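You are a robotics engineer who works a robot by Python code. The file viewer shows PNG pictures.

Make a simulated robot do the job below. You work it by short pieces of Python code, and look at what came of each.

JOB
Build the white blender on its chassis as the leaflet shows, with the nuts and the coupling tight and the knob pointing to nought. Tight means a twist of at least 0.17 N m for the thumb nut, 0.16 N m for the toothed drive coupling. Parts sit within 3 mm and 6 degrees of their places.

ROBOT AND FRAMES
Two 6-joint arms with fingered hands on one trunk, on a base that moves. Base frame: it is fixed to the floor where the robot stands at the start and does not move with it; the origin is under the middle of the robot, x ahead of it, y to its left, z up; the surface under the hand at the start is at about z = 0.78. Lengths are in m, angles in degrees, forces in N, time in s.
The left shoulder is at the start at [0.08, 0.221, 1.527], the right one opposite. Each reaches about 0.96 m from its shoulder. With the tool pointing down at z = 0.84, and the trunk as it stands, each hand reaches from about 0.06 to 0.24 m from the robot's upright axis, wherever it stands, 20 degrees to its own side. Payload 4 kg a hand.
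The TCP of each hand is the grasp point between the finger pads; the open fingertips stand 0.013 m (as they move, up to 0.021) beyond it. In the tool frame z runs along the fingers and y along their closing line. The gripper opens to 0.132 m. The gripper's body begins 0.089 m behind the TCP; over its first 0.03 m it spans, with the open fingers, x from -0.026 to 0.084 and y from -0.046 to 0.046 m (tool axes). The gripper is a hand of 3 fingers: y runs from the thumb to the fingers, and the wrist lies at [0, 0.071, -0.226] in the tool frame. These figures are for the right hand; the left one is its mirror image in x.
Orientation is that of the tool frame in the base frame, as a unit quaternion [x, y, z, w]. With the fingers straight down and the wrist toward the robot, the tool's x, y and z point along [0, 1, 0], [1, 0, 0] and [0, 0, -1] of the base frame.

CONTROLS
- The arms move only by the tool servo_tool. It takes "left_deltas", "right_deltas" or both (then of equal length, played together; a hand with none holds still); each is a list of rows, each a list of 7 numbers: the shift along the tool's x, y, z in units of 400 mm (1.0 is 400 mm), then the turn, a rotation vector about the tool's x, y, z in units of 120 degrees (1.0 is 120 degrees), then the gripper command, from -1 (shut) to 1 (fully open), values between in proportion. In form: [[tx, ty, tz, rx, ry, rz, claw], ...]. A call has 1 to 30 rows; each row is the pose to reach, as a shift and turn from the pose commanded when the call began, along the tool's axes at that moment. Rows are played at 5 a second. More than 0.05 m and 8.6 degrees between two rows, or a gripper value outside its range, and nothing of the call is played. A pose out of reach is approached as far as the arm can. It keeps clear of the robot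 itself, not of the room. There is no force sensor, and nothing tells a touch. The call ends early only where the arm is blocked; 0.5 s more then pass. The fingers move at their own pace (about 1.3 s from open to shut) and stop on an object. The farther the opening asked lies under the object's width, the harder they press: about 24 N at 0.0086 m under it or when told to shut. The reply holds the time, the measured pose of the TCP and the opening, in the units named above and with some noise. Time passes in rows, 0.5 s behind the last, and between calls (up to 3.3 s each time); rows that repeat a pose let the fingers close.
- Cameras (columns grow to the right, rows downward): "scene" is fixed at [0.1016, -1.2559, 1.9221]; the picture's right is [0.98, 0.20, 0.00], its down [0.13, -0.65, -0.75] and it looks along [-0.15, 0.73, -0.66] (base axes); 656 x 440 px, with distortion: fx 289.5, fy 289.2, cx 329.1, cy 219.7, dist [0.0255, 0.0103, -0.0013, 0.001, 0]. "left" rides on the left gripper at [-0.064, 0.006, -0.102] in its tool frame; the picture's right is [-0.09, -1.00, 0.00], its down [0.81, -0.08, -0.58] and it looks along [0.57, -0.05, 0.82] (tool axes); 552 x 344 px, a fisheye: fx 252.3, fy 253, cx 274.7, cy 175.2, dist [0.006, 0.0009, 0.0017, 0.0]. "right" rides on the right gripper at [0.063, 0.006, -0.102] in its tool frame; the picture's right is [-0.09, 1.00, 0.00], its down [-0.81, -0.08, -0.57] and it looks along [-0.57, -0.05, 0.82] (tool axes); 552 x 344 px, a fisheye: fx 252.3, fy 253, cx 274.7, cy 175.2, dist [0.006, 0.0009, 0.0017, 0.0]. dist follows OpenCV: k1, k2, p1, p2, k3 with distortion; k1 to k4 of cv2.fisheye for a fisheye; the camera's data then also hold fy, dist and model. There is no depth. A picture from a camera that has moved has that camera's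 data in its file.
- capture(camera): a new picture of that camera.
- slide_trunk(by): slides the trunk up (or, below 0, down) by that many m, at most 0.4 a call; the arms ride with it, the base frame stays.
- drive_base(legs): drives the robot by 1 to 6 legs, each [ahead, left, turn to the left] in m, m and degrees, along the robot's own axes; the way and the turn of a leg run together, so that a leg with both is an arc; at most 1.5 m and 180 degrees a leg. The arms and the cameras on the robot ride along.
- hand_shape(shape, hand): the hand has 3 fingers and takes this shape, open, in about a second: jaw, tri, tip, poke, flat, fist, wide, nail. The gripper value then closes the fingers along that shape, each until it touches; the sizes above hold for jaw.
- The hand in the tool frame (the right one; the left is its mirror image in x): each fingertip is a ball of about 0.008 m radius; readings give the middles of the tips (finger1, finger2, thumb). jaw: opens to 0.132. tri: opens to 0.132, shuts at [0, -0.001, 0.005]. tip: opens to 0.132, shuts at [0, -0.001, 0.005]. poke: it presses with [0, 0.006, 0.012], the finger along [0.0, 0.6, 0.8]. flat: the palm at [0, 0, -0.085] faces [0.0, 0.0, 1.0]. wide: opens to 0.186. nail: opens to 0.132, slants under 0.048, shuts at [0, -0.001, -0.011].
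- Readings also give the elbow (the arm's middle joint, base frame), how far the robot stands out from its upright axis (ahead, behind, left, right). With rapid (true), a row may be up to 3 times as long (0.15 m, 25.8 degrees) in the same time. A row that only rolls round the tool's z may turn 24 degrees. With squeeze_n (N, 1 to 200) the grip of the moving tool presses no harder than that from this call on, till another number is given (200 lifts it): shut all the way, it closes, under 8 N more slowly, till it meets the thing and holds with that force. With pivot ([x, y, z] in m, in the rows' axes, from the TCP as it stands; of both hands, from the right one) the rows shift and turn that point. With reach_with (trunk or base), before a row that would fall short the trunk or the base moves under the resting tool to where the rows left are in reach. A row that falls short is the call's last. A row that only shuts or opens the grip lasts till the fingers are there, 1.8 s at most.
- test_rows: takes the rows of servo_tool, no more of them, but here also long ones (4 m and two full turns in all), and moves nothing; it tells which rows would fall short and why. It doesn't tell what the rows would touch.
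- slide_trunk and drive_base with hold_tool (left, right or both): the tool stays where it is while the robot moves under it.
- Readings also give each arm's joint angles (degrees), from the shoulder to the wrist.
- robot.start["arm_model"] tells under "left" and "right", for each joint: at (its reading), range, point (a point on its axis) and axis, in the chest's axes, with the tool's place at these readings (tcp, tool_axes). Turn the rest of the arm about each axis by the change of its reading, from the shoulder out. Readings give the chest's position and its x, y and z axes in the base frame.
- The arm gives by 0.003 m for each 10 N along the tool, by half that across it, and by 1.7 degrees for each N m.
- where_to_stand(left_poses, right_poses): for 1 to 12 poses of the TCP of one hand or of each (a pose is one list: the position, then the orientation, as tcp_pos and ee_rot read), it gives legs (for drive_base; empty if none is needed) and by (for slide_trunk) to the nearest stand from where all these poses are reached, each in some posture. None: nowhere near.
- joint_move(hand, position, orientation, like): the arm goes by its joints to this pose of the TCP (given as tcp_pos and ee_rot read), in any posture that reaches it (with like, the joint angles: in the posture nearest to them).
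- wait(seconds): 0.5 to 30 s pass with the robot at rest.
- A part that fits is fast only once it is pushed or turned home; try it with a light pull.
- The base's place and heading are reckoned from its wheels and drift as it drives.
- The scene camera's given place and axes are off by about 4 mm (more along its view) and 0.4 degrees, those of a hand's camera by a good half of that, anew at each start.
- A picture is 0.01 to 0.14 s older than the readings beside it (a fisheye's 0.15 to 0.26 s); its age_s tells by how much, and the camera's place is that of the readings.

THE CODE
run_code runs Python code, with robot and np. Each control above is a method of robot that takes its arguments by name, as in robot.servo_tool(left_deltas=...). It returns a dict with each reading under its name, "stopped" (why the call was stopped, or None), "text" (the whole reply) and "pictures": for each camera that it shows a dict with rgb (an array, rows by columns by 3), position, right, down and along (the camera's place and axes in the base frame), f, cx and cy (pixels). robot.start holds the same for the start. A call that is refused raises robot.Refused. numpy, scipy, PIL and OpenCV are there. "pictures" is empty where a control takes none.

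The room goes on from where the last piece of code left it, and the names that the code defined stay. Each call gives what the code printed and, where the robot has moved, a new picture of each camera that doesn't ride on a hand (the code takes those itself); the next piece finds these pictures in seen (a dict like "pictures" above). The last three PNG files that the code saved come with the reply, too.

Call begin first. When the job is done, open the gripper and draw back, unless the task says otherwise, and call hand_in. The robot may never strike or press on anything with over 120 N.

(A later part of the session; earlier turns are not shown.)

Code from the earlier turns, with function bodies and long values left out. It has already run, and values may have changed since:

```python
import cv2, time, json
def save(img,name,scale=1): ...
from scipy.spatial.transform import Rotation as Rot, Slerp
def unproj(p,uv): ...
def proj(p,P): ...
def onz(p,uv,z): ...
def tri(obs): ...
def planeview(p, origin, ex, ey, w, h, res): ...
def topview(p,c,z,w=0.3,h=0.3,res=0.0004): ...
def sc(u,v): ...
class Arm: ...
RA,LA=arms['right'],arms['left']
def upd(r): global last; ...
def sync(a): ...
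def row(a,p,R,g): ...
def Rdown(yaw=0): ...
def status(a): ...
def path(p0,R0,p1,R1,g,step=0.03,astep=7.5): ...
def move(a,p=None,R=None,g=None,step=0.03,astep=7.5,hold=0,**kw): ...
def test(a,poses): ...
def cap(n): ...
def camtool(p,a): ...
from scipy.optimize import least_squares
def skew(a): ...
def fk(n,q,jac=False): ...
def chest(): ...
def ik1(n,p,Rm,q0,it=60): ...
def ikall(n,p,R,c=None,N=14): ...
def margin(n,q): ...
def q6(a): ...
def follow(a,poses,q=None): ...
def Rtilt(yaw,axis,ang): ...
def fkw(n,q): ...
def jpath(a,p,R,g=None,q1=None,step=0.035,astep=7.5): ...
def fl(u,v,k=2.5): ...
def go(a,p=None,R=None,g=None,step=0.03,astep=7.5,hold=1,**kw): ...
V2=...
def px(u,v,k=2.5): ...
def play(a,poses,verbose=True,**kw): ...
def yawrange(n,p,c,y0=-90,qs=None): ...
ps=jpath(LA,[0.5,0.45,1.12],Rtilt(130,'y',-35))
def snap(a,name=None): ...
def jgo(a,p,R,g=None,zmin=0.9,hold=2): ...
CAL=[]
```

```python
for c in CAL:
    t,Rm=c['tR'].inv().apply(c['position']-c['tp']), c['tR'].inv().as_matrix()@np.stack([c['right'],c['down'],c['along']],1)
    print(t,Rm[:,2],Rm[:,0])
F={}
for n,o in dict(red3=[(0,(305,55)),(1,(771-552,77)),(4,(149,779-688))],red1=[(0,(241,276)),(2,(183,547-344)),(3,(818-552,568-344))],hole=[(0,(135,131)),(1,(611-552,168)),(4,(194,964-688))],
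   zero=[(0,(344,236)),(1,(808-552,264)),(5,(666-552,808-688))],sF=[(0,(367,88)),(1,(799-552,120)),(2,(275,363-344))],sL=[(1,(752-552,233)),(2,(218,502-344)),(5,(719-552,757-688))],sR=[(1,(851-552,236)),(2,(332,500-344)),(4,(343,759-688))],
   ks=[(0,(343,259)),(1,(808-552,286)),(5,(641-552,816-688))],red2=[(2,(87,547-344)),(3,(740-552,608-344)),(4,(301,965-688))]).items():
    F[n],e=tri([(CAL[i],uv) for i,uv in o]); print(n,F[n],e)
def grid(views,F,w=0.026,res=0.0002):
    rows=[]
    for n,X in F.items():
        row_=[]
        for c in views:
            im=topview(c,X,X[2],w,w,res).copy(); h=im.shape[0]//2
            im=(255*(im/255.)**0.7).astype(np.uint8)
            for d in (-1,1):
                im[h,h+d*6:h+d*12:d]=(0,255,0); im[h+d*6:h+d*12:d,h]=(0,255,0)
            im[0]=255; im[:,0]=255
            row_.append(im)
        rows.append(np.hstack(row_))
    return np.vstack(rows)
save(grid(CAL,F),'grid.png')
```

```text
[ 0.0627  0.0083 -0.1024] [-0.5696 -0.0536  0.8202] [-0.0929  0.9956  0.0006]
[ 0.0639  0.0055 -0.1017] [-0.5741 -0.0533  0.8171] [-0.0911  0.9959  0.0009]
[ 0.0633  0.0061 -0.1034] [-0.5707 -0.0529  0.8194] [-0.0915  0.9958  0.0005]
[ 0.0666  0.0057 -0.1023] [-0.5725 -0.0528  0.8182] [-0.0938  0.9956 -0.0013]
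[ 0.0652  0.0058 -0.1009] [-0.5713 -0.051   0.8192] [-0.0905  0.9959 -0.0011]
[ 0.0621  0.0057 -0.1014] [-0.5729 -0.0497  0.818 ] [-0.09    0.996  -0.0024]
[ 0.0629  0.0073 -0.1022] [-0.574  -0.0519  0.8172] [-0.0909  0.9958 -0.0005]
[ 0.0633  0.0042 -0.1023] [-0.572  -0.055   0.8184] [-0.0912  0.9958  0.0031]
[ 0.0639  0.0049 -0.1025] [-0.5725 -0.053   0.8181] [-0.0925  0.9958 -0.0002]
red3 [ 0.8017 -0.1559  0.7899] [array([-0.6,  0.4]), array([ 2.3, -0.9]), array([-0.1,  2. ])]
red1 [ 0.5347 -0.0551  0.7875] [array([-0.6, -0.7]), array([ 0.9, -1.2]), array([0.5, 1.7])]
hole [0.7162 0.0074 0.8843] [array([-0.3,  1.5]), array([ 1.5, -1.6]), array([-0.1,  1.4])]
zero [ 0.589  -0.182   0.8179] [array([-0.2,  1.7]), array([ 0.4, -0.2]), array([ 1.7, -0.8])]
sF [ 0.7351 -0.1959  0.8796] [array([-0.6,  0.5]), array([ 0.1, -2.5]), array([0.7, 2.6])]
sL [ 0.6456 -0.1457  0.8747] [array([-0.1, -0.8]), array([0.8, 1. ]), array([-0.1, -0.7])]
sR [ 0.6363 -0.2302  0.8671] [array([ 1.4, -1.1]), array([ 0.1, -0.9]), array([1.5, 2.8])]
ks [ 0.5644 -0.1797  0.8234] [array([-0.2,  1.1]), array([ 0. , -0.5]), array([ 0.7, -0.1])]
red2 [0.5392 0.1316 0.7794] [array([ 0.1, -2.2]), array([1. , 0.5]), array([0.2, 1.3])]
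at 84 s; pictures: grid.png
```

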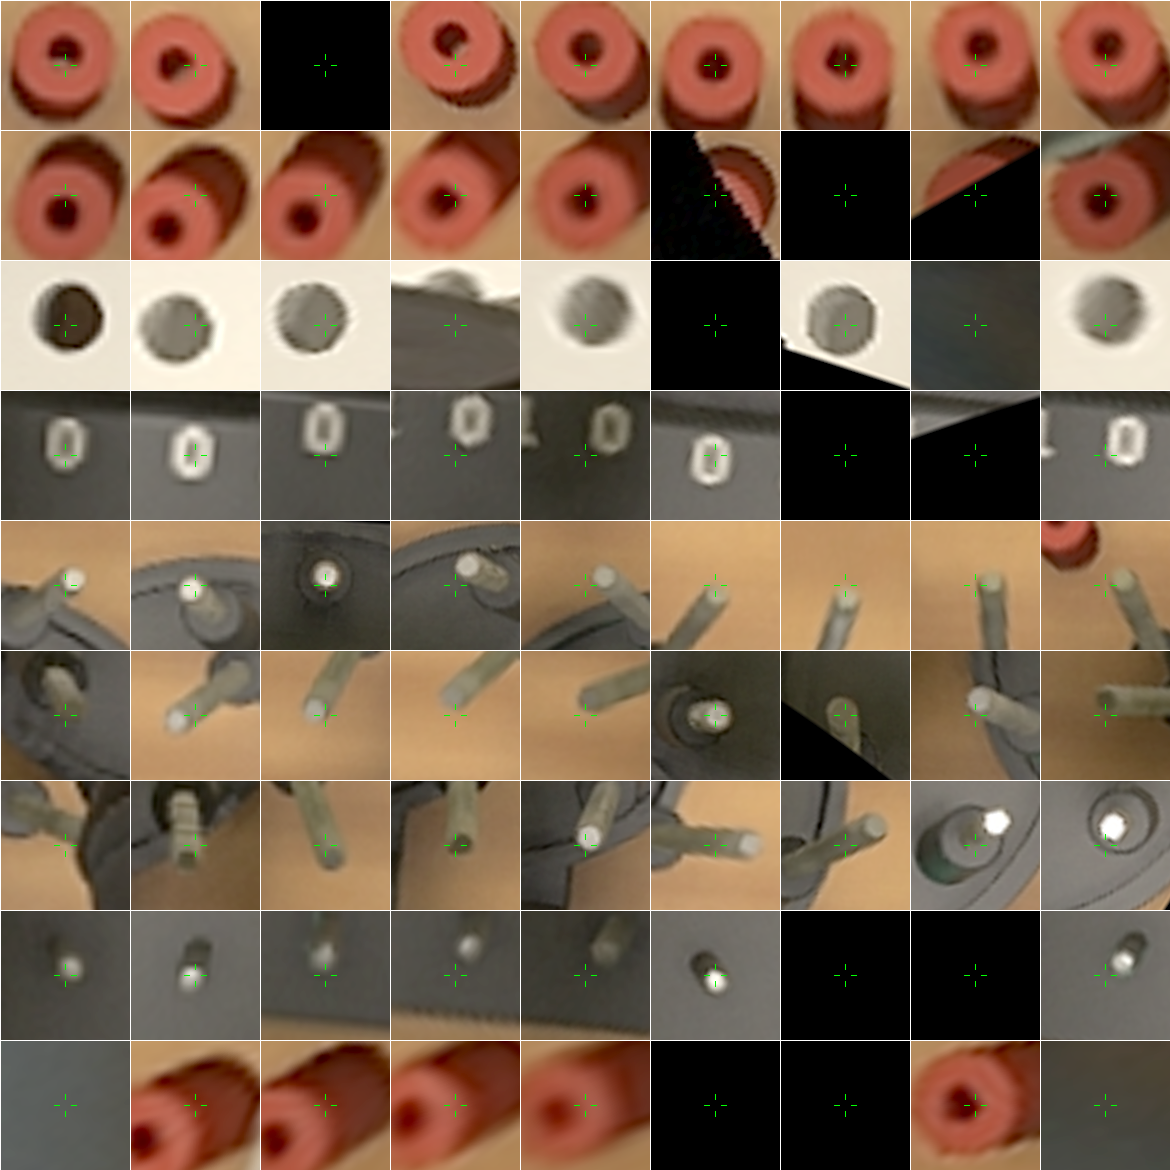

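```python
G={'red3':{0:(65,51),1:(46,64),3:(62,40),4:(66,48),5:(64,65),6:(63,60),7:(71,46),8:(69,46)},
'red1':{0:(63,84),1:(37,99),2:(44,88),3:(53,70),4:(67,70),8:(62,72)},
'hole':{0:(69,57),1:(47,68),2:(52,57),4:(76,51),6:(62,60),8:(71,50)},
'zero':{0:(66,54),1:(62,62),2:(63,39),3:(81,29),4:(90,38),5:(61,69),8:(87,50)},
'sF':{0:(74,59),1:(61,68),2:(66,55),3:(77,46),4:(84,56),5:(66,75),6:(66,79),7:(81,62),8:(83,59)},
'sL':{1:(47,70),2:(55,59),3:(63,46),4:(70,50),5:(66,66),6:(61,60),7:(70,50),8:(67,48)},
'sR':{1:(56,78),2:(73,77),3:(71,63),4:(69,58),5:(99,65),6:(94,46),7:(86,41),8:(72,46)},
'ks':{0:(71,58),1:(60,67),2:(63,46),3:(79,37),5:(65,70),8:(83,52)}}
OBS=[]
for n,d in G.items():
    for i,(u,v) in d.items():
        X=F[n]+np.array([-(v-65)*0.0002,-(u-65)*0.0002,0]); OBS.append((n,i,proj(CAL[i],X)))
cmd=[([0.68,-0.12,0.96],-90,-30),([0.70,-0.22,0.95],-90,-30),([0.67,-0.19,0.93],-90,0),([0.67,-0.19,0.93],-125,0),([0.67,-0.19,0.93],-160,0),([0.68,-0.19,0.95],0,-25),([0.68,-0.19,0.94],60,-20),([0.68,-0.19,0.94],110,0),([0.68,-0.19,0.94],150,0)]
for c,(pp,y,t) in zip(CAL,cmd): c['cp']=np.array(pp); c['cR']=Rtilt(y,'y',t)
def camR(c): return np.stack([c['right'],c['down'],c['along']],1)
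T0=np.mean([c['tR'].inv().apply(c['position']-c['tp']) for c in CAL],0)
M0=Rot.from_matrix([c['tR'].inv().as_matrix()@camR(c) for c in CAL]).mean()
def mkcam(c,p,R,x):
    d=dict(c); Rm=(R*Rot.from_rotvec(x[3:6])*M0).as_matrix()
    d['position']=p+R.apply(T0+x[:3]); d['right'],d['down'],d['along']=Rm.T; return d
def handpose(c,src):
    if src=='meas': return c['tp'],c['tR']
    if src=='cmd': return c['cp'],c['cR']
    R=Rot.from_matrix(camR(c))*M0.inv(); return c['position']-R.apply(T0),R
names=list(G)
def ba(src,free=False):
    def res(x):
        cams=[]
        for i,c in enumerate(CAL):
            p,R=handpose(c,src)
            if free: p=p+x[30+6*i:33+6*i]; R=Rot.from_rotvec(x[33+6*i:36+6*i])*R
            cams.append(mkcam(c,p,R,x))
        r=[proj(cams[i],x[6+3*names.index(n):9+3*names.index(n)])-uv for n,i,uv in OBS]
        r=np.concatenate(r)
        if free: r=np.r_[r,(x[30:].reshape(-1,6)/np.array([.001]*3+[.003]*3)).ravel()*0.3]
        return r
    x0=np.r_[np.zeros(6),np.concatenate([F[n] for n in names]),np.zeros(54 if free else 0)]
    s=least_squares(res,x0,x_scale=0.001); r=s.fun[:2*len(OBS)]
    print(src,free,'rms',np.sqrt(np.mean(r**2)),'dt',s.x[:3]*1000,'dr',np.degrees(s.x[3:6]))
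    return s
for src in ('pic','meas','cmd'):
    s_=ba(src); print(s_.x[6:30].reshape(-1,3)[[0,1,4,5,6]].tolist())
    s_=ba(src,True); print(np.round(s_.x[30:].reshape(-1,6)*np.array([1000]*3+[57.3]*3),2))
```

```text
pic False rms 0.8343567642290564 dt [-2.4178 -0.3885  6.7077] dr [-0.251  -0.0791 -0.3955]
[[0.7997945000186628, -0.15635733388285428, 0.7929815968477919], [0.5362972992222138, -0.05941001437419304, 0.7904501811662092], [0.7353770983775384, -0.19712481197070425, 0.8759421934773458], [0.6488490077296278, -0.14746997631524406, 0.8750744089254088], [0.6413515353869185, -0.23013264793228047, 0.8756757319089292]]
pic True rms 0.11220142421375978 dt [-2.268   0.4886  5.3371] dr [-0.1846  0.0073  0.1049]
[[-0.32  0.25 -1.05 -0.01  0.04 -0.01]
 [ 0.68 -1.05 -0.45 -0.03 -0.13  0.01]
 [ 0.81 -0.22  0.6  -0.12 -0.06 -0.02]
 [-0.73  0.73  0.47  0.06  0.04 -0.02]
 [ 0.55  0.62  1.53  0.09  0.05 -0.05]
 [ 0.32  0.5  -0.63  0.08  0.09 -0.  ]
 [-0.03 -1.14 -0.7  -0.07 -0.    0.08]
 [-0.79  0.32 -0.14  0.02  0.01 -0.03]
 [-0.48 -0.    0.37  0.   -0.06  0.03]]
meas False rms 0.566049730047513 dt [-1.4819  0.4908  3.8941] dr [-0.2408  0.0077  0.2551]
[[0.802486248665446, -0.15518058422712733, 0.7888853255591965], [0.5336228145898079, -0.053760338737818346, 0.787327770471386], [0.7357864522510489, -0.19683588631737525, 0.8745705412887869], [0.6475534694966371, -0.14512515361670122, 0.8737194960744681], [0.6389015120665468, -0.22957978062451215, 0.8743036162251864]]
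meas True rms 0.11274376622750537 dt [-0.9952  0.8437  2.5261] dr [-0.2102 -0.0262  0.4171]
[[-0.76  0.37 -0.84 -0.   -0.04 -0.08]
 [ 0.58 -0.56 -0.44 -0.03 -0.03  0.04]
 [-0.24  0.52  1.41 -0.02 -0.11 -0.  ]
 [ 0.68  0.07  0.43  0.08  0.07 -0.12]
 [-0.01 -0.09  0.02  0.04  0.09  0.01]
 [ 0.24 -0.28 -0.98  0.03  0.06  0.05]
 [ 0.75  0.48 -0.18 -0.09 -0.03  0.1 ]
 [-0.69 -0.63 -0.1  -0.03  0.02 -0.01]
 [-0.56  0.12  0.68  0.05 -0.03 -0.02]]
cmd False rms 0.5336969064805042 dt [-2.7319  1.2003  2.4779] dr [-0.0807  0.0059  0.5149]
[[0.7967082066605385, -0.15794089092031027, 0.7952247547802427], [0.5321003263236838, -0.05626559262360366, 0.7921939598690483], [0.7317995017424377, -0.19851863274564185, 0.8783775831357616], [0.6453539192955149, -0.14749510949460826, 0.8782004904565065], [0.6366194245389664, -0.23063466753254855, 0.878185864674863]]
cmd True rms 0.11770927306202432 dt [-2.495   1.4145  2.6944] dr [-0.0403 -0.05    0.5729]
[[-0.    0.06 -0.3  -0.04 -0.06  0.14]
 [ 0.29  0.06  0.01 -0.   -0.08 -0.13]
 [-0.12 -0.33 -1.02 -0.21 -0.04  0.01]
 [ 0.38 -0.13  0.95  0.12 -0.01 -0.15]
 [ 0.24  0.47  0.28  0.09  0.05 -0.05]
 [ 0.03 -0.3   0.12 -0.    0.22  0.09]
 [-0.28 -0.39 -0.6  -0.01 -0.05  0.17]
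 [-0.24  0.35  0.38  0.03  0.05 -0.05]
 [-0.3   0.2   0.18  0.04 -0.08 -0.04]]
at 84 s; pictures: none, as the robot has not moved
```

```python
XC={'right':ba('cmd',True).x[:6]}
print(T0, T0+XC['right'][:3])
def fixcam(c,p=None,R=None):
    return mkcam(c,c['cp'] if p is None else p,c['cR'] if R is None else R,XC['right'])
def snap(a):
    p=cap(a.n); p['tp']=a.mp.copy(); p['tR']=a.mR; p['tips']=a.tips.copy(); p['arm']=a.n; p['cp']=a.p.copy(); p['cR']=a.R
    p['raw']={k:p[k] for k in ('position','right','down','along')}
    return fixcam(p) if a.n=='right' else p
def zoom(c,pts,box,k=6,gam=0.7,circ=[]):
    x0,y0,x1,y1=box
    im=cv2.resize(c['rgb'][y0:y1,x0:x1],None,fx=k,fy=k,interpolation=cv2.INTER_CUBIC)
    im=(255*(im/255.)**gam).astype(np.uint8)
    for P,col in pts:
        for u,v in proj(c,np.atleast_2d(P)):
            cv2.circle(im,(int(round(((u-x0+0.5)*k-0.5)*16)),int(round(((v-y0+0.5)*k-0.5)*16))),16,col,-1,cv2.LINE_AA,4)
    return im
def ring(X,r,n=36,ax=(0,0,1)):
    ax=np.array(ax,float); ax/=np.linalg.norm(ax); u=np.cross(ax,[1,0,0.01]); u/=np.linalg.norm(u); v=np.cross(ax,u)
    t=np.linspace(0,2*np.pi,n,endpoint=False); return np.asarray(X)+r*(np.cos(t)[:,None]*u+np.sin(t)[:,None]*v)
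def tipsw(c): return c['cp']+c['cR'].apply(c['tips'])
ims=[]
jgo(RA,[0.62,-0.1,0.95],Rdown(120),zmin=0.92)
for g in (-0.3,-0.75):
    play(RA,[(RA.p,RA.R,g)]*2)
    c=snap(RA); print(c['tips'])
    pts=[(ring(t,0.008,24,t-c['position']),(0,255,0)) for t in tipsw(c)]
    c0=mkcam(c,c['cp'],c['cR'],np.zeros(6))
    ims.append(zoom(c,pts,(170,100,400,220),5))
save(np.vstack(ims),'z.png')
```

```text
cmd True rms 0.11770927306202432 dt [-2.495   1.4145  2.6944] dr [-0.0403 -0.05    0.5729]
[ 0.0638  0.0059 -0.1021] [ 0.0613  0.0073 -0.0994]
right t=85.7 pos=[ 0.6203 -0.0969  0.9509] err(mm)=[0.3 3.1 0.9] roterr=[-0.6 -0.1 -0.1] gap=0.1313 q=[-15.3, -8.6, 0.0, 100.2, -39.4, -82.0, -102.1]
right t=87.7 pos=[ 0.6204 -0.0972  0.9507] err(mm)=[0.4 2.8 0.7] roterr=[-0.4  0.   0. ] gap=0.0463 q=[-15.2, -8.5, 0.0, 100.2, -39.2, -82.0, -102.4]
[[ 0.0124  0.0313  0.0044]
 [-0.0115  0.031   0.005 ]
 [-0.0004 -0.0323  0.0037]]
right t=89.4 pos=[ 0.6204 -0.0972  0.9507] err(mm)=[0.4 2.8 0.7] roterr=[-0.4 -0.1  0. ] gap=0.0171 q=[-15.2, -8.5, 0.0, 100.2, -39.2, -82.0, -102.4]
[[ 0.0119  0.0157  0.0051]
 [-0.0111  0.0167  0.006 ]
 [ 0.0003 -0.0164  0.0041]]
at 89 s; pictures: scene, z.png
```

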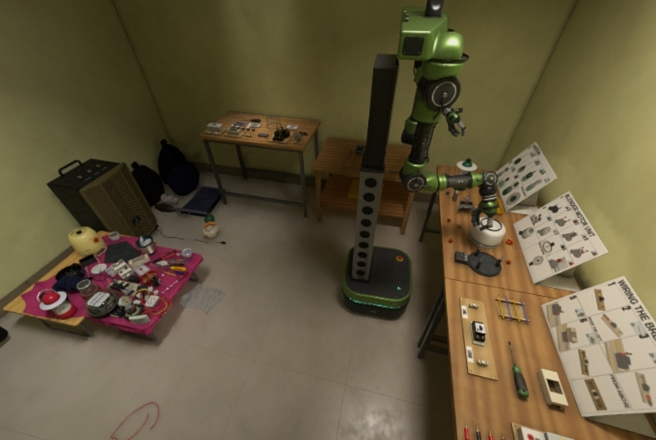

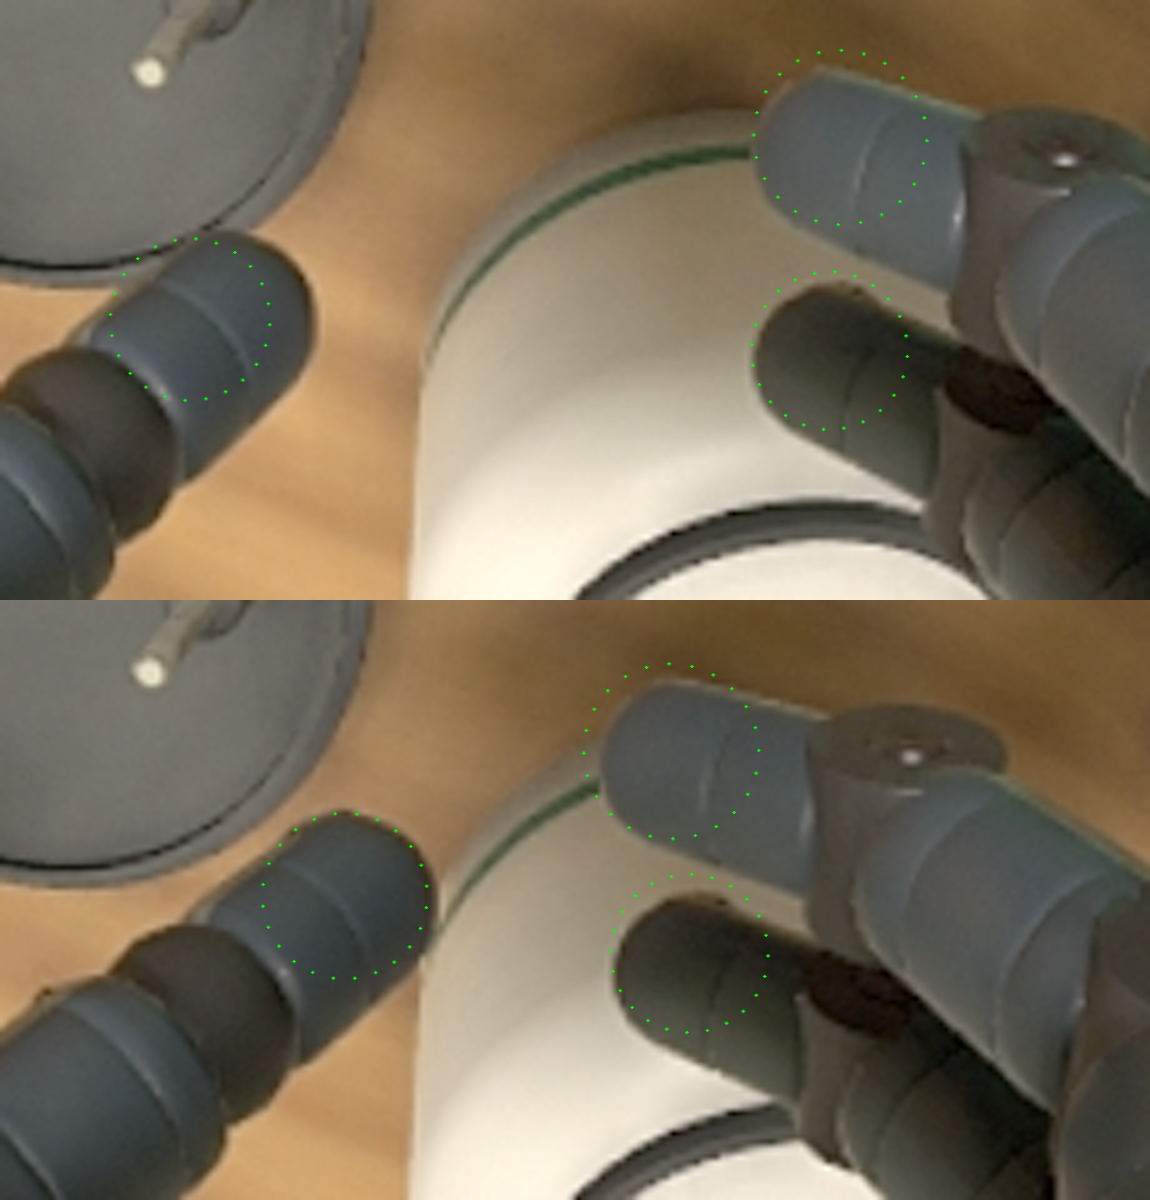

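```python
s_=ba('cmd',True)
FF={n:s_.x[6+3*i:9+3*i] for i,n in enumerate(names)}
for n in FF: print(n,FF[n])
def yaws(n,p,cz=None,tilt=None):
    cp,cR=chest(); cp=cp.copy()
    if cz is not None: cp[2]=cz
    out=[]; q=None
    for y in range(-180,180,10):
        R=Rdown(y); pl=cR.T@(np.array(p)-cp); Rl=cR.T@R.as_matrix(); s=None
        seeds=([q] if q is not None else [])+[np.array([0,20,70,0,-80,r]) for r in (-120,0,120)]
        for q0 in seeds:
            s=ik1(n,pl,Rl,q0,30)
            if s is not None and s[4]<0 and margin(n,s)>3 and s[2]>12: break
            s=None
        q=s
        if s is not None: out.append(y)
    seg=[]
    for y in out:
        if seg and y-seg[-1][1]==10: seg[-1][1]=y
        else: seg.append([y,y])
    return seg
for n,p in dict(red1=(0.532,-0.056,0.795),red2=(0.541,0.12,0.795),red3=(0.797,-0.158,0.795),sF=(0.732,-0.198,0.88),sL=(0.645,-0.147,0.88),sR=(0.637,-0.23,0.88),motor=(0.636,0.24,0.82),knob=(0.838,0,0.8),blue1=(0.685,0.368,0.8),blue2=(0.56,0.39,0.8),coup=(0.783,0.412,0.795)).items():
    print(n,[(cz,yaws('right',p,cz)) for cz in (1.58,1.5,1.42)])
```

```text
cmd True rms 0.11770927306202432 dt [-2.495   1.4145  2.6944] dr [-0.0403 -0.05    0.5729]
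red3 [ 0.7973 -0.1577  0.7944]
red1 [ 0.5335 -0.0569  0.7937]
hole [0.7149 0.0001 0.8873]
zero [ 0.5872 -0.183   0.8125]
sF [ 0.732  -0.1986  0.8779]
sL [ 0.6453 -0.1474  0.8779]
sR [ 0.6365 -0.2305  0.8779]
ks [ 0.5632 -0.1807  0.8212]
red1 [(1.58, [[-180, 170]]), (1.5, [[-180, -180], [-160, -30], [60, 170]]), (1.42, [[-180, -180], [-150, -60], [90, 170]])]
red2 [(1.58, [[-180, -150], [-130, 170]]), (1.5, [[-180, -150], [-130, 0], [80, 170]]), (1.42, [[-180, -150], [-130, -30], [110, 170]])]
red3 [(1.58, []), (1.5, [[-170, -90], [90, 170]]), (1.42, [[-170, 160]])]
sF [(1.58, [[-180, 160]]), (1.5, [[-180, -70], [50, 160]]), (1.42, [[-180, -90], [70, 160]])]
sL [(1.58, [[-170, -40], [40, 170]]), (1.5, [[-170, -80], [70, 160]]), (1.42, [[-170, -90], [90, 160]])]
sR [(1.58, [[-180, -50], [20, 150], [170, 170]]), (1.5, [[-180, -90], [60, 150]]), (1.42, [[-180, -110], [70, 150]])]
motor [(1.58, [[-180, -80], [170, 170]]), (1.5, [[-180, -150], [-120, -10], [100, 170]]), (1.42, [[-180, -150], [-120, -10], [100, 170]])]
knob [(1.58, []), (1.5, [[-180, -180], [-160, -120], [140, 170]]), (1.42, [[-180, -180], [-160, -70], [90, 170]])]
blue1 [(1.58, []), (1.5, []), (1.42, [[-180, -140], [-120, -80]])]
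blue2 [(1.58, []), (1.5, [[-160, -130], [-110, -80]]), (1.42, [[-180, -130], [-110, -30], [150, 170]])]
coup [(1.58, []), (1.5, []), (1.42, [])]
at 89 s; pictures: none, as the robot has not moved
```

```python
def G_(gap): return float(np.clip(gap/0.066-1,-1,1))
def settle(a,n=2): return play(a,[(a.p,a.R,a.g)]*n,verbose=False)
def look(a,p=None,R=None,**k):
    ok=go(a,p,R,hold=3,**k); return snap(a) if ok else None
def crop(c,X,half=40,k=6,pts=[],gam=0.7):
    u,v=proj(c,X); x0=int(np.clip(u-half,0,552-2*half)); y0=int(np.clip(v-half,0,344-2*half))
    return zoom(c,pts,(x0,y0,x0+2*half,y0+2*half),k,gam)
play(RA,[(RA.p,RA.R,G_(0.04))]*2)
X=FF['red1']
go(RA,[X[0],X[1],0.92],Rdown(120))
c1=look(RA,[X[0],X[1],0.86])
c2=look(RA,[X[0],X[1],0.82])
def cyl(X,r,h,rh=None):
    o=[(ring(X,r),(0,255,0)),(ring(X-np.array([0,0,h]),r),(0,255,255))]
    if rh: o.append((ring(X,rh,12),(0,255,0)))
    return o
save(np.hstack([crop(c,X,40,7,cyl(X,0.0095,0.012,0.003)) for c in (c1,c2)]),'z.png')
save(c2['rgb'],'r.png',2)
```

```text
right t=90.3 pos=[ 0.6204 -0.0972  0.9507] err(mm)=[0.4 2.8 0.7] roterr=[-0.4 -0.1  0. ] gap=0.0406 q=[-15.2, -8.5, 0.0, 100.2, -39.2, -82.0, -102.4]
right t=91.8 pos=[ 0.5367 -0.055   0.9206] err(mm)=[3.2 1.9 0.6] roterr=[-0.4 -0.1  0. ] gap=0.0406 q=[-29.5, -17.4, 0.0, 102.8, -40.4, -86.4, -87.3]
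right t=93.0 pos=[ 0.5363 -0.0563  0.8587] err(mm)=[ 2.8  0.6 -1.3] roterr=[-0.4 -0.1  0. ] gap=0.0406 q=[-29.0, -14.9, 0.0, 90.1, -41.3, -78.3, -80.9]
right t=94.1 pos=[ 0.5357 -0.0567  0.8199] err(mm)=[ 2.2  0.2 -0.1] roterr=[-0.4  0.   0. ] gap=0.0406 q=[-29.0, -12.3, 0.0, 80.6, -42.4, -73.3, -76.3]
at 94 s; pictures: scene, z.png, r.png
```

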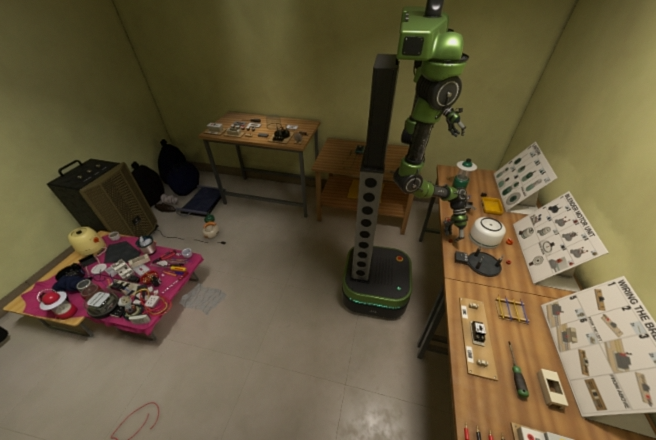

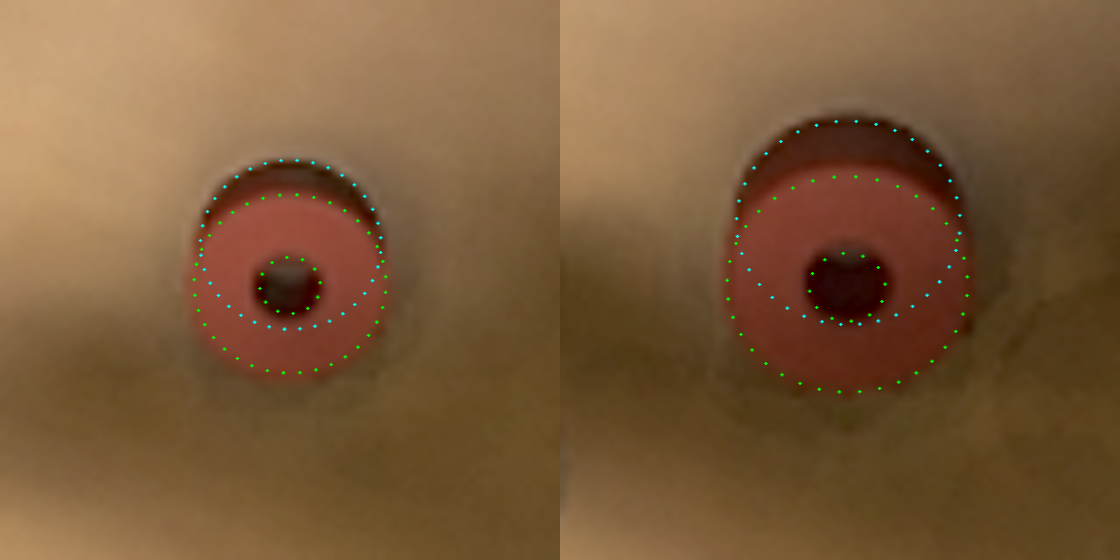

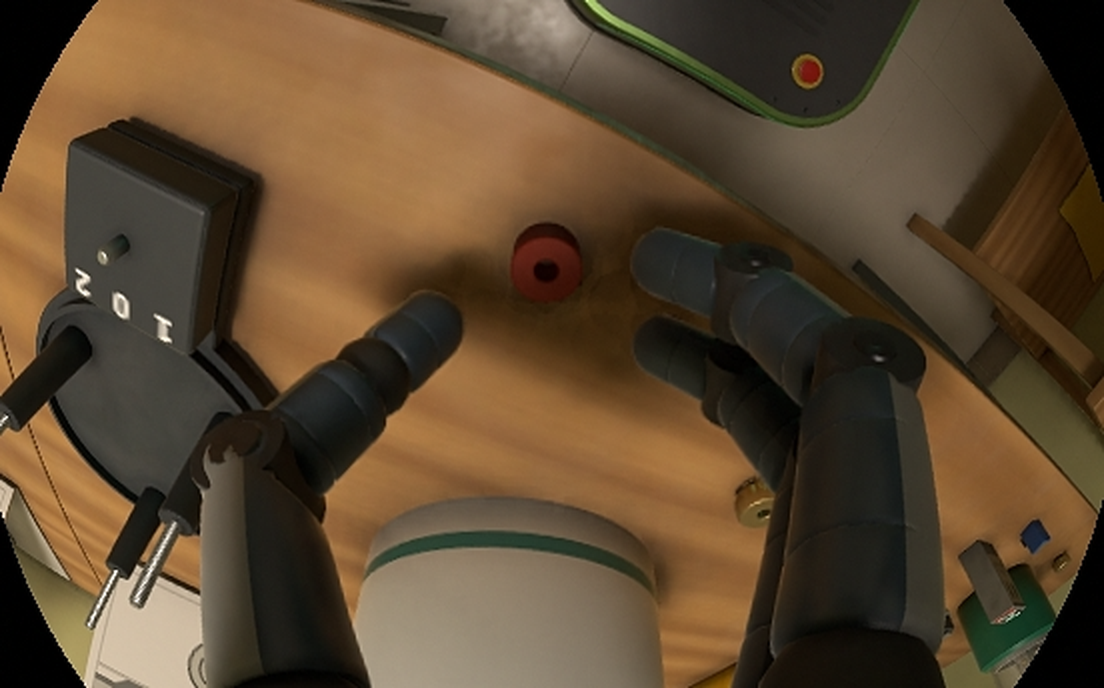

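```python
ZT=0.7817
X=np.array([0.5333,-0.0569,0.7937])
R=Rdown(120)
tcp=X-R.apply([0,0.0022,0]); tcp[2]=0.7950
go(RA,tcp+[0,0,0.008],g=G_(0.032),step=0.01)
ca=look(RA,tcp,step=0.004)
play(RA,[(RA.p,RA.R,-1)]*3,squeeze_n=10)
settle(RA); cb=snap(RA); print(RA.tips)
cc=look(RA,tcp+[0,0,0.03],step=0.008); print(RA.tips)
save(np.hstack([crop(ca,X,60,4,cyl(X,0.01,0.012,0.003)),crop(cb,X,60,4,cyl(X,0.01,0.012,0.003)),crop(cc,X+[0,0,0.03],60,4,cyl(X+[0,0,0.03],0.01,0.012,0.003))]),'z.png')
```

```text
right t=95.2 pos=[ 0.5353 -0.0579  0.8032] err(mm)=[0.9 0.9 0.2] roterr=[-0.4 -0.1  0. ] gap=0.0314 q=[-28.7, -11.2, 0.0, 76.7, -43.1, -71.0, -74.4]
right t=96.4 pos=[ 0.535  -0.058   0.7955] err(mm)=[0.6 0.8 0.5] roterr=[-0.4  0.   0. ] gap=0.0318 q=[-28.8, -10.3, 0.0, 74.2, -43.5, -69.9, -73.2]
right t=98.0 pos=[ 0.535  -0.058   0.7956] err(mm)=[0.6 0.8 0.6] roterr=[-0.4  0.   0. ] gap=0.0095 q=[-28.8, -10.3, 0.0, 74.2, -43.5, -69.9, -73.2]
[[ 0.0121  0.0131  0.0049]
 [-0.0122  0.0131  0.0048]
 [-0.0003 -0.0138  0.0037]]
right t=100.0 pos=[ 0.5373 -0.0572  0.8246] err(mm)=[ 2.9  1.6 -0.4] roterr=[-0.4  0.   0. ] gap=0.0095 q=[-28.7, -12.6, 0.0, 81.9, -42.3, -73.8, -77.2]
[[ 0.0121  0.0131  0.0049]
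 [-0.0122  0.0131  0.0048]
 [-0.0003 -0.0138  0.0037]]
at 100 s; pictures: scene, z.png
```

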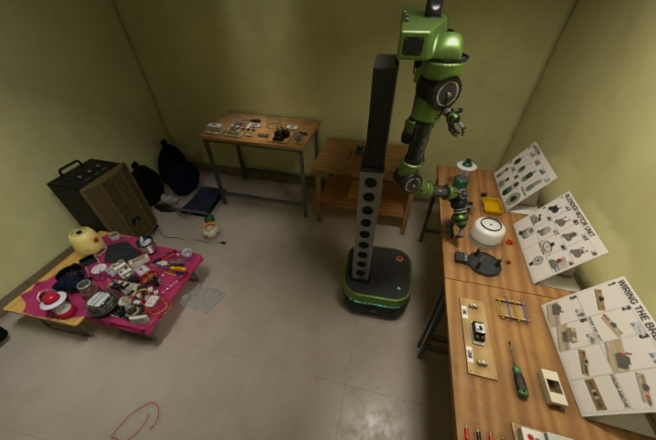

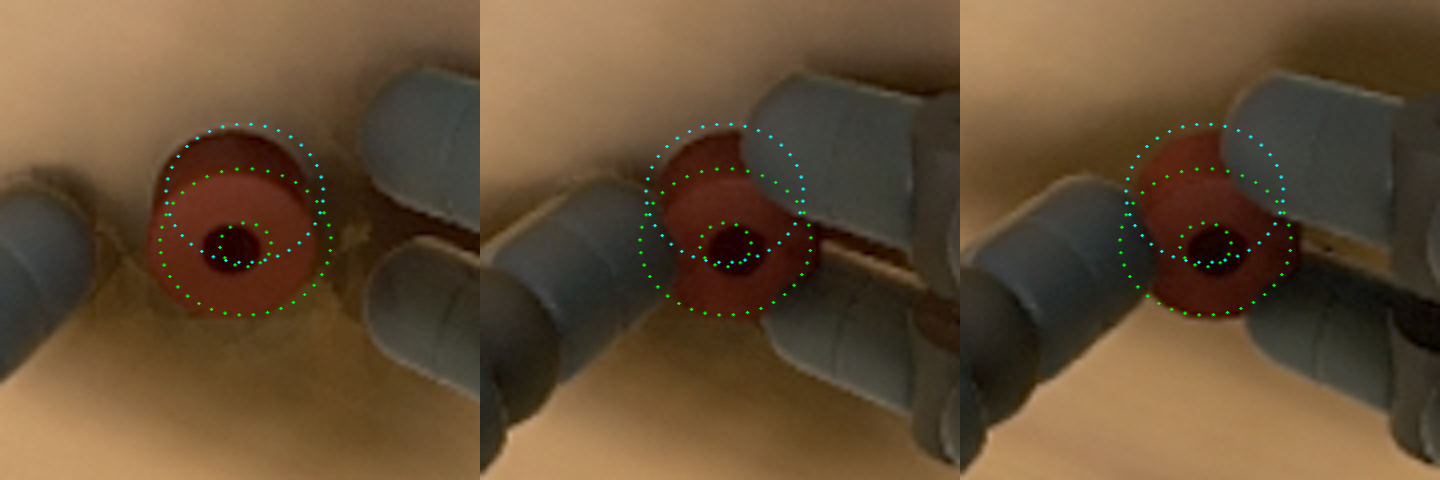

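```python
def totool(c,X): return c['cR'].inv().apply(np.asarray(X)-c['cp'])
def intool(c,uv,z):
    v=c['cR'].inv().apply(unproj(c,uv)[0]); o=totool(c,c['position']); return o+v*(z-o[2])/v[2]
def cropbox(c,X,half):
    u,v=proj(c,X); return int(np.clip(u-half,0,552-2*half)),int(np.clip(v-half,0,344-2*half))
def uncrop(c,X,half,k,uv):
    x0,y0=cropbox(c,X,half); return np.array([x0+(uv[0]+0.5)/k-0.5,y0+(uv[1]+0.5)/k-0.5])
h=intool(cc,uncrop(cc,X+[0,0,0.03],60,4,(1213-960,254)),0.0013); print('hole in tool',h)
go(RA,[RA.p[0],RA.p[1],0.92])
Sx=FF['sL']
tcp=Sx-R.apply([0,0.003,0])
c1=look(RA,[tcp[0],tcp[1],0.92])
c2=look(RA,[tcp[0],tcp[1],0.897],step=0.008)
def studm(S_,zs=0.845): 
    return [(ring(S_,0.0025,12),(0,255,0)),(ring([S_[0],S_[1],zs],0.0025,12),(0,255,255)),(ring([S_[0],S_[1],zs],0.0065,24),(0,255,255))]
def allm(): return studm(FF['sL'])+studm(FF['sR'])+studm(FF['sF'])+[(FF['ks'],(255,255,0)),(FF['zero'],(255,0,0))]
save(np.vstack([zoom(c,allm(),(80,0,380,180),4) for c in (c1,c2)]),'z.png')
```

```text
hole in tool [-0.0014  0.003   0.0013]
right t=101.6 pos=[ 0.5377 -0.0563  0.9204] err(mm)=[3.3 2.5 0.4] roterr=[-0.4  0.   0. ] gap=0.0 q=[-28.8, -17.4, 0.0, 102.5, -40.4, -85.8, -87.7]
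right t=103.4 pos=[ 0.6491 -0.1469  0.9217] err(mm)=[2.3 3.1 1.7] roterr=[-0.4  0.   0. ] gap=0.0 q=[-5.7, -5.2, 0.0, 91.9, -38.3, -72.2, -106.8]
right t=104.8 pos=[ 0.6493 -0.1478  0.8979] err(mm)=[2.5 2.2 0.9] roterr=[-0.4 -0.1  0. ] gap=0.0 q=[-5.8, -4.5, 0.0, 87.1, -39.3, -69.1, -104.0]
at 105 s; pictures: scene, z.png
```

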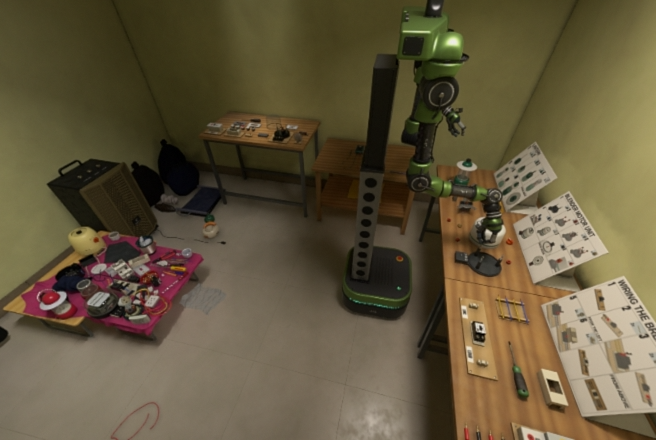

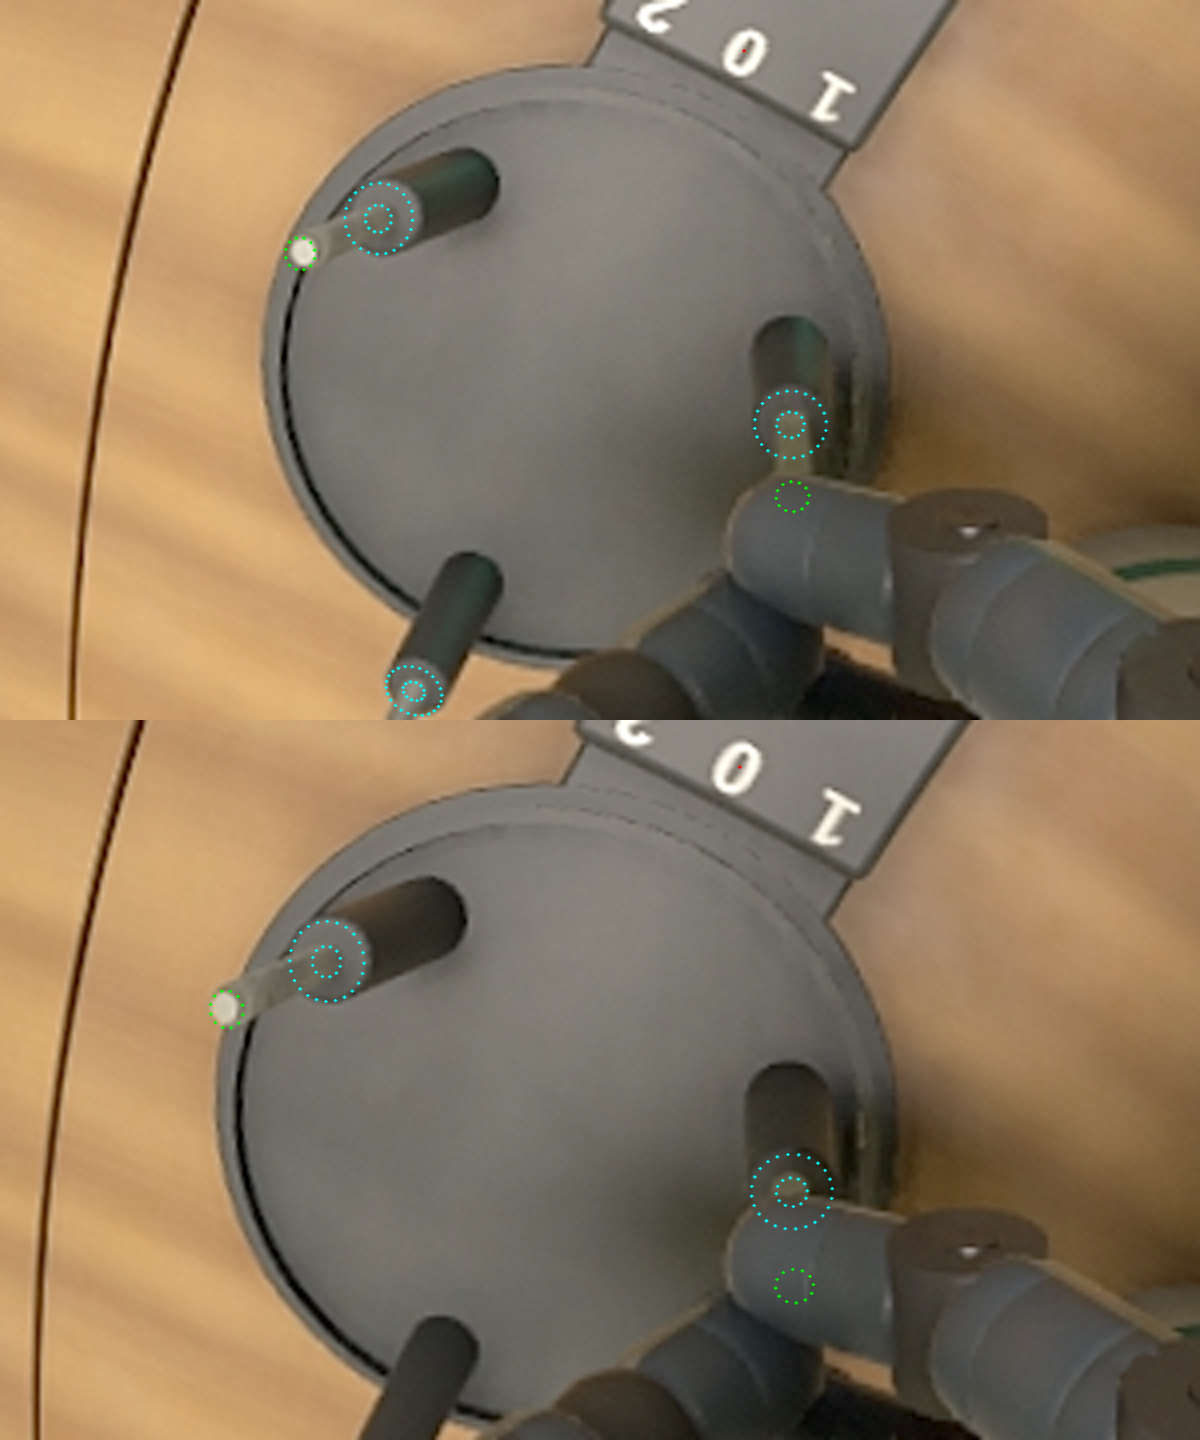

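```python
go(RA,[RA.p[0],RA.p[1],0.94],g=G_(0.08))
c1=look(RA,[0.53,-0.07,0.93])
save(c1['rgb'],'r.png',2)
s=cap('scene'); save(s['rgb'][190:350,380:540],'s.png',5)
```

```text
right t=108.0 pos=[ 0.6499 -0.1477  0.9373] err(mm)=[ 3.1  2.3 -2.7] roterr=[-0.4  0.   0. ] gap=0.0792 q=[-5.8, -5.6, 0.0, 95.4, -37.8, -74.6, -108.7]
right t=109.6 pos=[ 0.5327 -0.0689  0.9293] err(mm)=[ 2.7  1.1 -0.7] roterr=[-0.4 -0.1  0. ] gap=0.0798 q=[-26.9, -19.0, 0.0, 105.3, -40.4, -85.4, -89.9]
at 110 s; pictures: scene, r.png, s.png
```

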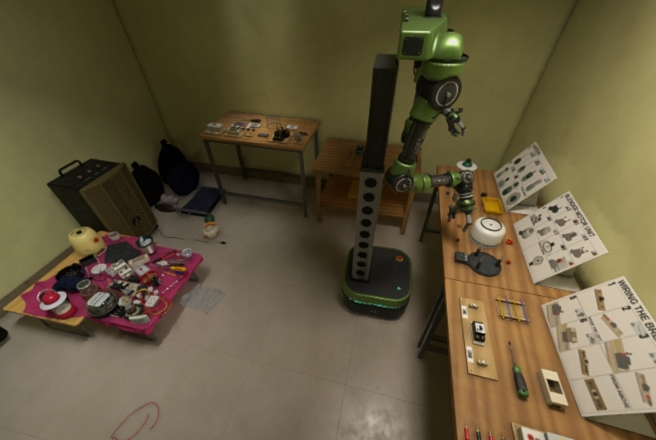

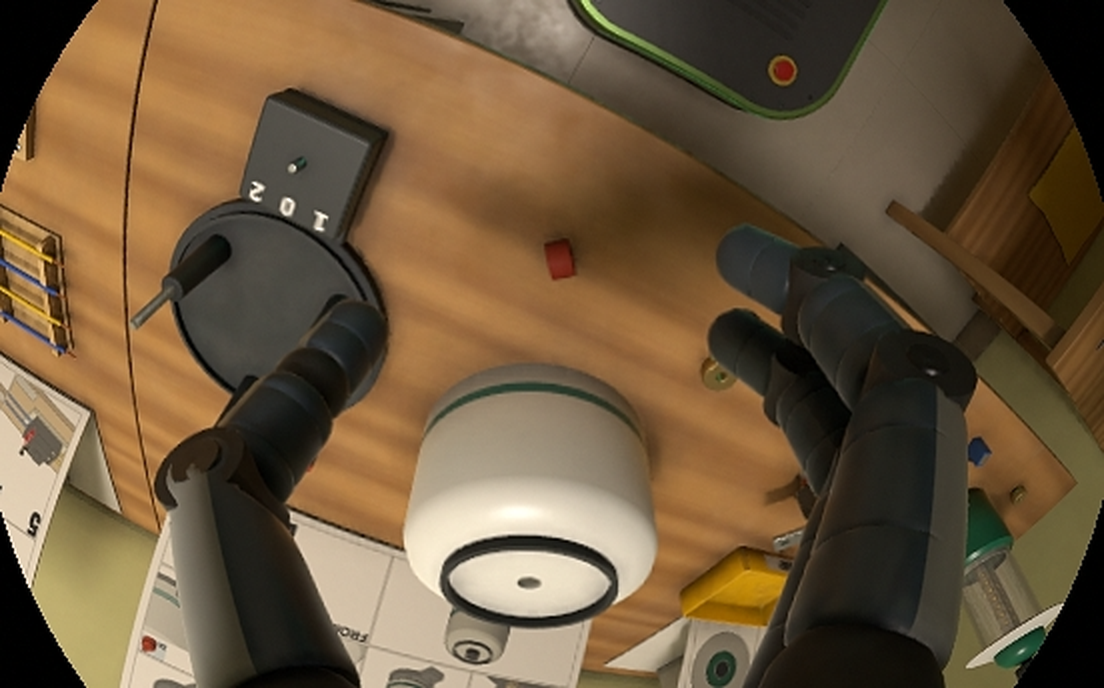

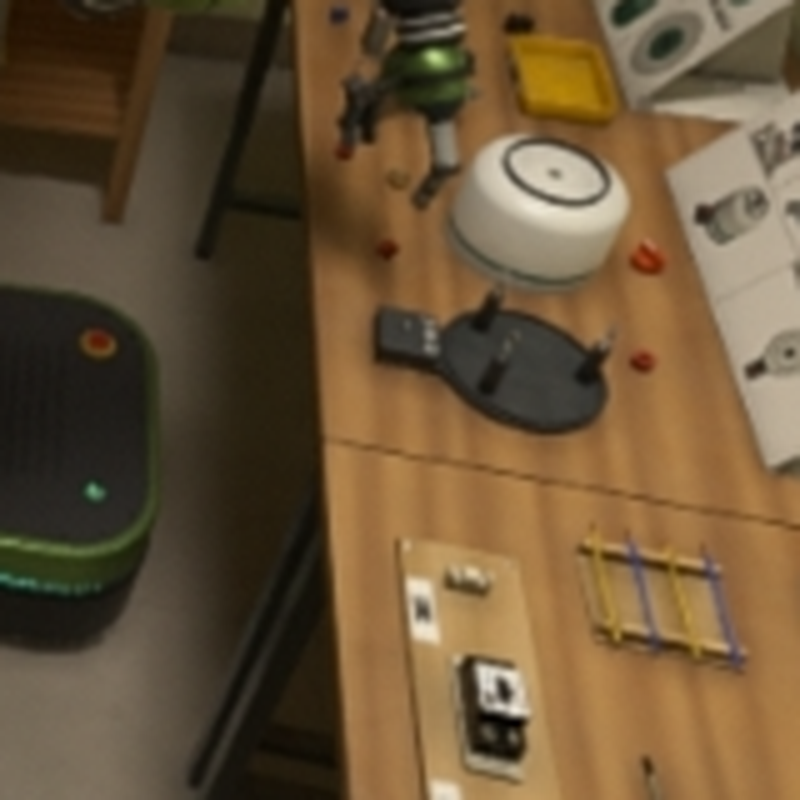

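```python
X=np.array([0.5333,-0.0569,0.7937])
def tipm(c): return [(ring(t,0.008,24,t-c['position']),(255,255,0)) for t in tipsw(c)]
save(np.hstack([crop(cb,X,45,8,tipm(cb),gam=0.5),crop(cc,X+[0,0,0.03],45,8,[],gam=0.5)]),'z.png')
Y=onz(c1,(280,129.5),ZT+0.01); print(Y)
```

```text
[ 0.571  -0.0442  0.7917]
at 110 s; pictures: z.png
```

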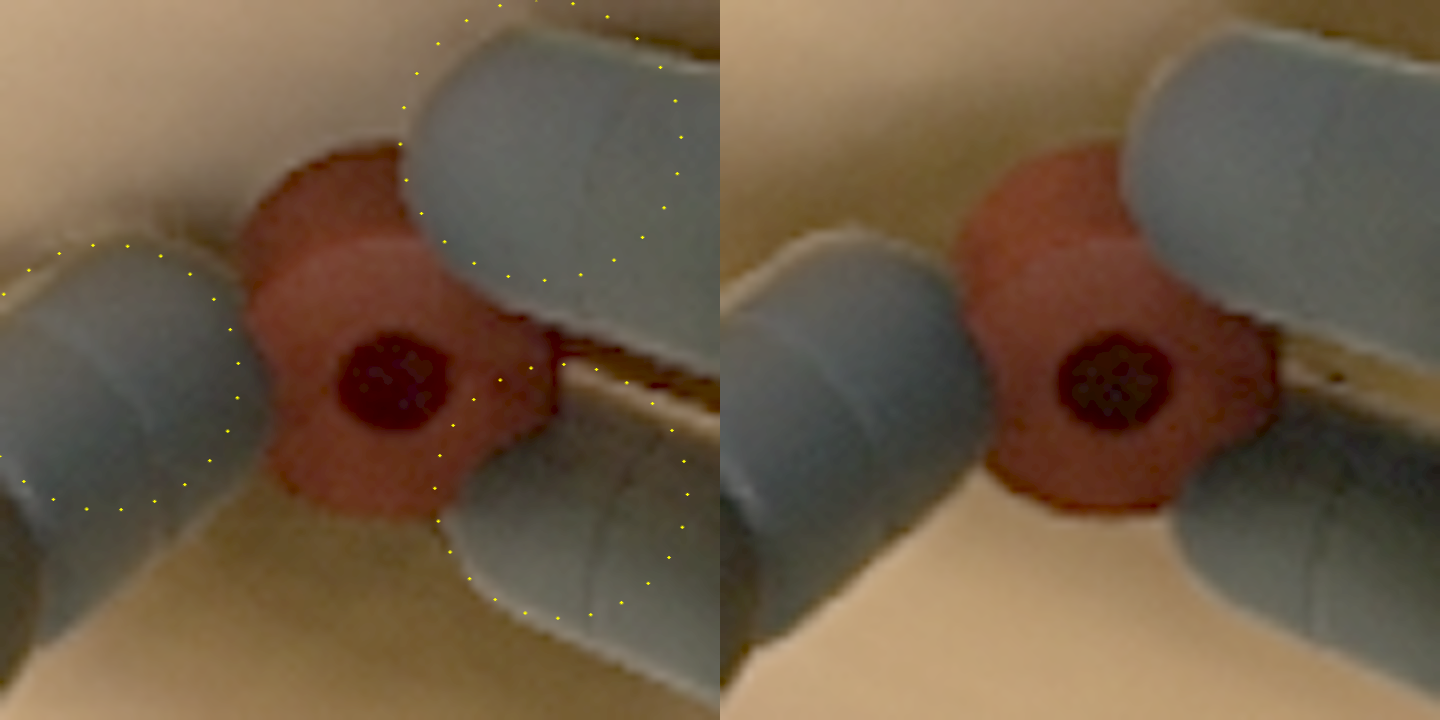

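```python
R=Rdown(120)
go(RA,[0.525,-0.075,0.83],g=G_(0.03))
seq=[]
for z in np.arange(0.799,0.7875,-0.0015):
    go(RA,[0.525,-0.075,z],hold=2,verbose=False); c=snap(RA); seq.append(c); print(round(z,4),c['tp'],c['tips'][:,2],RA.q)
go(RA,[0.525,-0.075,0.82],step=0.01)
def gray(c): return cv2.cvtColor(c['rgb'],cv2.COLOR_RGB2GRAY)
def track(c0,c1,uv,guess=None,win=15):
    uv=np.array(uv,np.float32).reshape(-1,1,2); g=uv.copy() if guess is None else np.array(guess,np.float32).reshape(-1,1,2)
    o,st,er=cv2.calcOpticalFlowPyrLK(gray(c0),gray(c1),uv,g,winSize=(win,win),maxLevel=1,flags=cv2.OPTFLOW_USE_INITIAL_FLOW)
    return o[:,0]
Y=np.array([0.571,-0.0442,0.7917])
P3=np.array([FF['zero'],FF['ks'],Y]); uv=proj(seq[0],P3); print(uv)
P3=np.array([onz(seq[0],u,p[2]) for u,p in zip(uv,P3)])
tipuv=proj(seq[0],tipsw(seq[0]))
for a_,b_ in zip(seq[:-1],seq[1:]):
    uv=track(a_,b_,uv); t2=track(seq[0],b_,tipuv,win=41)
    f=lambda d:(proj(dict(seq[0],position=seq[0]['position']+d),P3)-uv).ravel()
    s=least_squares(f,np.zeros(3),x_scale=1e-3); print(round(b_['cp'][2],4),'cmd dz',round((b_['cp'][2]-seq[0]['cp'][2])*1e3,1),'seen',np.round(s.x*1e3,2),np.round(np.abs(s.fun).max(),2),np.round(t2-tipuv,1).tolist())
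save(np.hstack([zoom(c,[],(190,90,370,250),4,0.6) for c in (seq[0],seq[-1])]),'z.png')
```

```text
right t=111.2 pos=[ 0.5254 -0.0748  0.8261] err(mm)=[ 0.4  0.2 -3.9] roterr=[-0.4 -0.1  0. ] gap=0.0296 q=[-26.2, -15.3, 0.0, 84.5, -42.7, -72.1, -78.9]
0.799 [ 0.5265 -0.0741  0.7965] [0.0054 0.005  0.0041] [-26.3, -12.8, 0.0, 76.7, -43.9, -68.3, -75.0]
0.7975 [ 0.5275 -0.073   0.7944] [0.0054 0.005  0.0041] [-26.3, -12.6, 0.0, 76.2, -44.0, -68.2, -74.8]
0.796 [ 0.5275 -0.0747  0.795 ] [0.0054 0.005  0.0041] [-26.4, -12.4, 0.0, 76.0, -44.0, -68.1, -74.7]
0.7945 [ 0.5275 -0.0744  0.7947] [0.0054 0.005  0.0041] [-26.5, -12.4, 0.0, 75.8, -44.1, -68.1, -74.5]
0.793 [ 0.5274 -0.0743  0.7946] [0.0054 0.005  0.0041] [-26.5, -12.3, 0.0, 75.8, -44.2, -68.1, -74.4]
0.7915 [ 0.5267 -0.0727  0.7938] [0.005  0.0046 0.0041] [-26.5, -12.3, 0.0, 75.8, -44.1, -68.0, -74.5]
0.79 [ 0.5267 -0.0726  0.7938] [0.005  0.0046 0.0041] [-26.4, -12.3, 0.0, 75.7, -44.1, -68.0, -74.5]
0.7885 [ 0.5267 -0.0726  0.7938] [0.005  0.0046 0.0041] [-26.5, -12.2, 0.0, 75.6, -44.2, -68.0, -74.4]
right t=119.2 pos=[ 0.5264 -0.0744  0.8205] err(mm)=[1.4 0.6 0.5] roterr=[-0.3  0.1  0. ] gap=0.0302 q=[-26.5, -14.5, 0.0, 82.6, -42.9, -71.5, -77.8]
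[[ 62.7379 194.5232]
 [ 51.5186 173.6956]
 [287.7294 229.6421]]
0.7975 cmd dz -1.5 seen [ 0.18  0.6  -2.28] 0.12 [[0.4, 0.2], [0.0, 0.0], [0.0, 0.3]]
0.796 cmd dz -3.0 seen [ 0.02  0.8  -2.5 ] 0.68 [[0.8, 0.4], [0.1, 0.0], [0.1, 0.4]]
0.7945 cmd dz -4.5 seen [ 0.55  1.13 -3.13] 0.37 [[0.9, 0.5], [0.1, 0.1], [-0.2, 0.6]]
0.793 cmd dz -6.0 seen [ 0.43  1.23 -3.32] 0.37 [[0.0, 0.2], [-0.3, 0.2], [-0.5, 0.5]]
0.7915 cmd dz -7.5 seen [ 0.29  1.74 -3.16] 0.46 [[1.6, 0.2], [-0.6, 0.0], [0.5, 0.5]]
0.79 cmd dz -9.0 seen [ 0.3   1.74 -3.35] 0.14 [[1.2, -0.1], [-0.9, -0.0], [0.4, 0.4]]
0.7885 cmd dz -10.5 seen [ 0.23  1.75 -3.59] 0.58 [[0.9, -0.2], [-0.9, 0.1], [0.2, 0.4]]
at 119 s; pictures: scene, z.png
```

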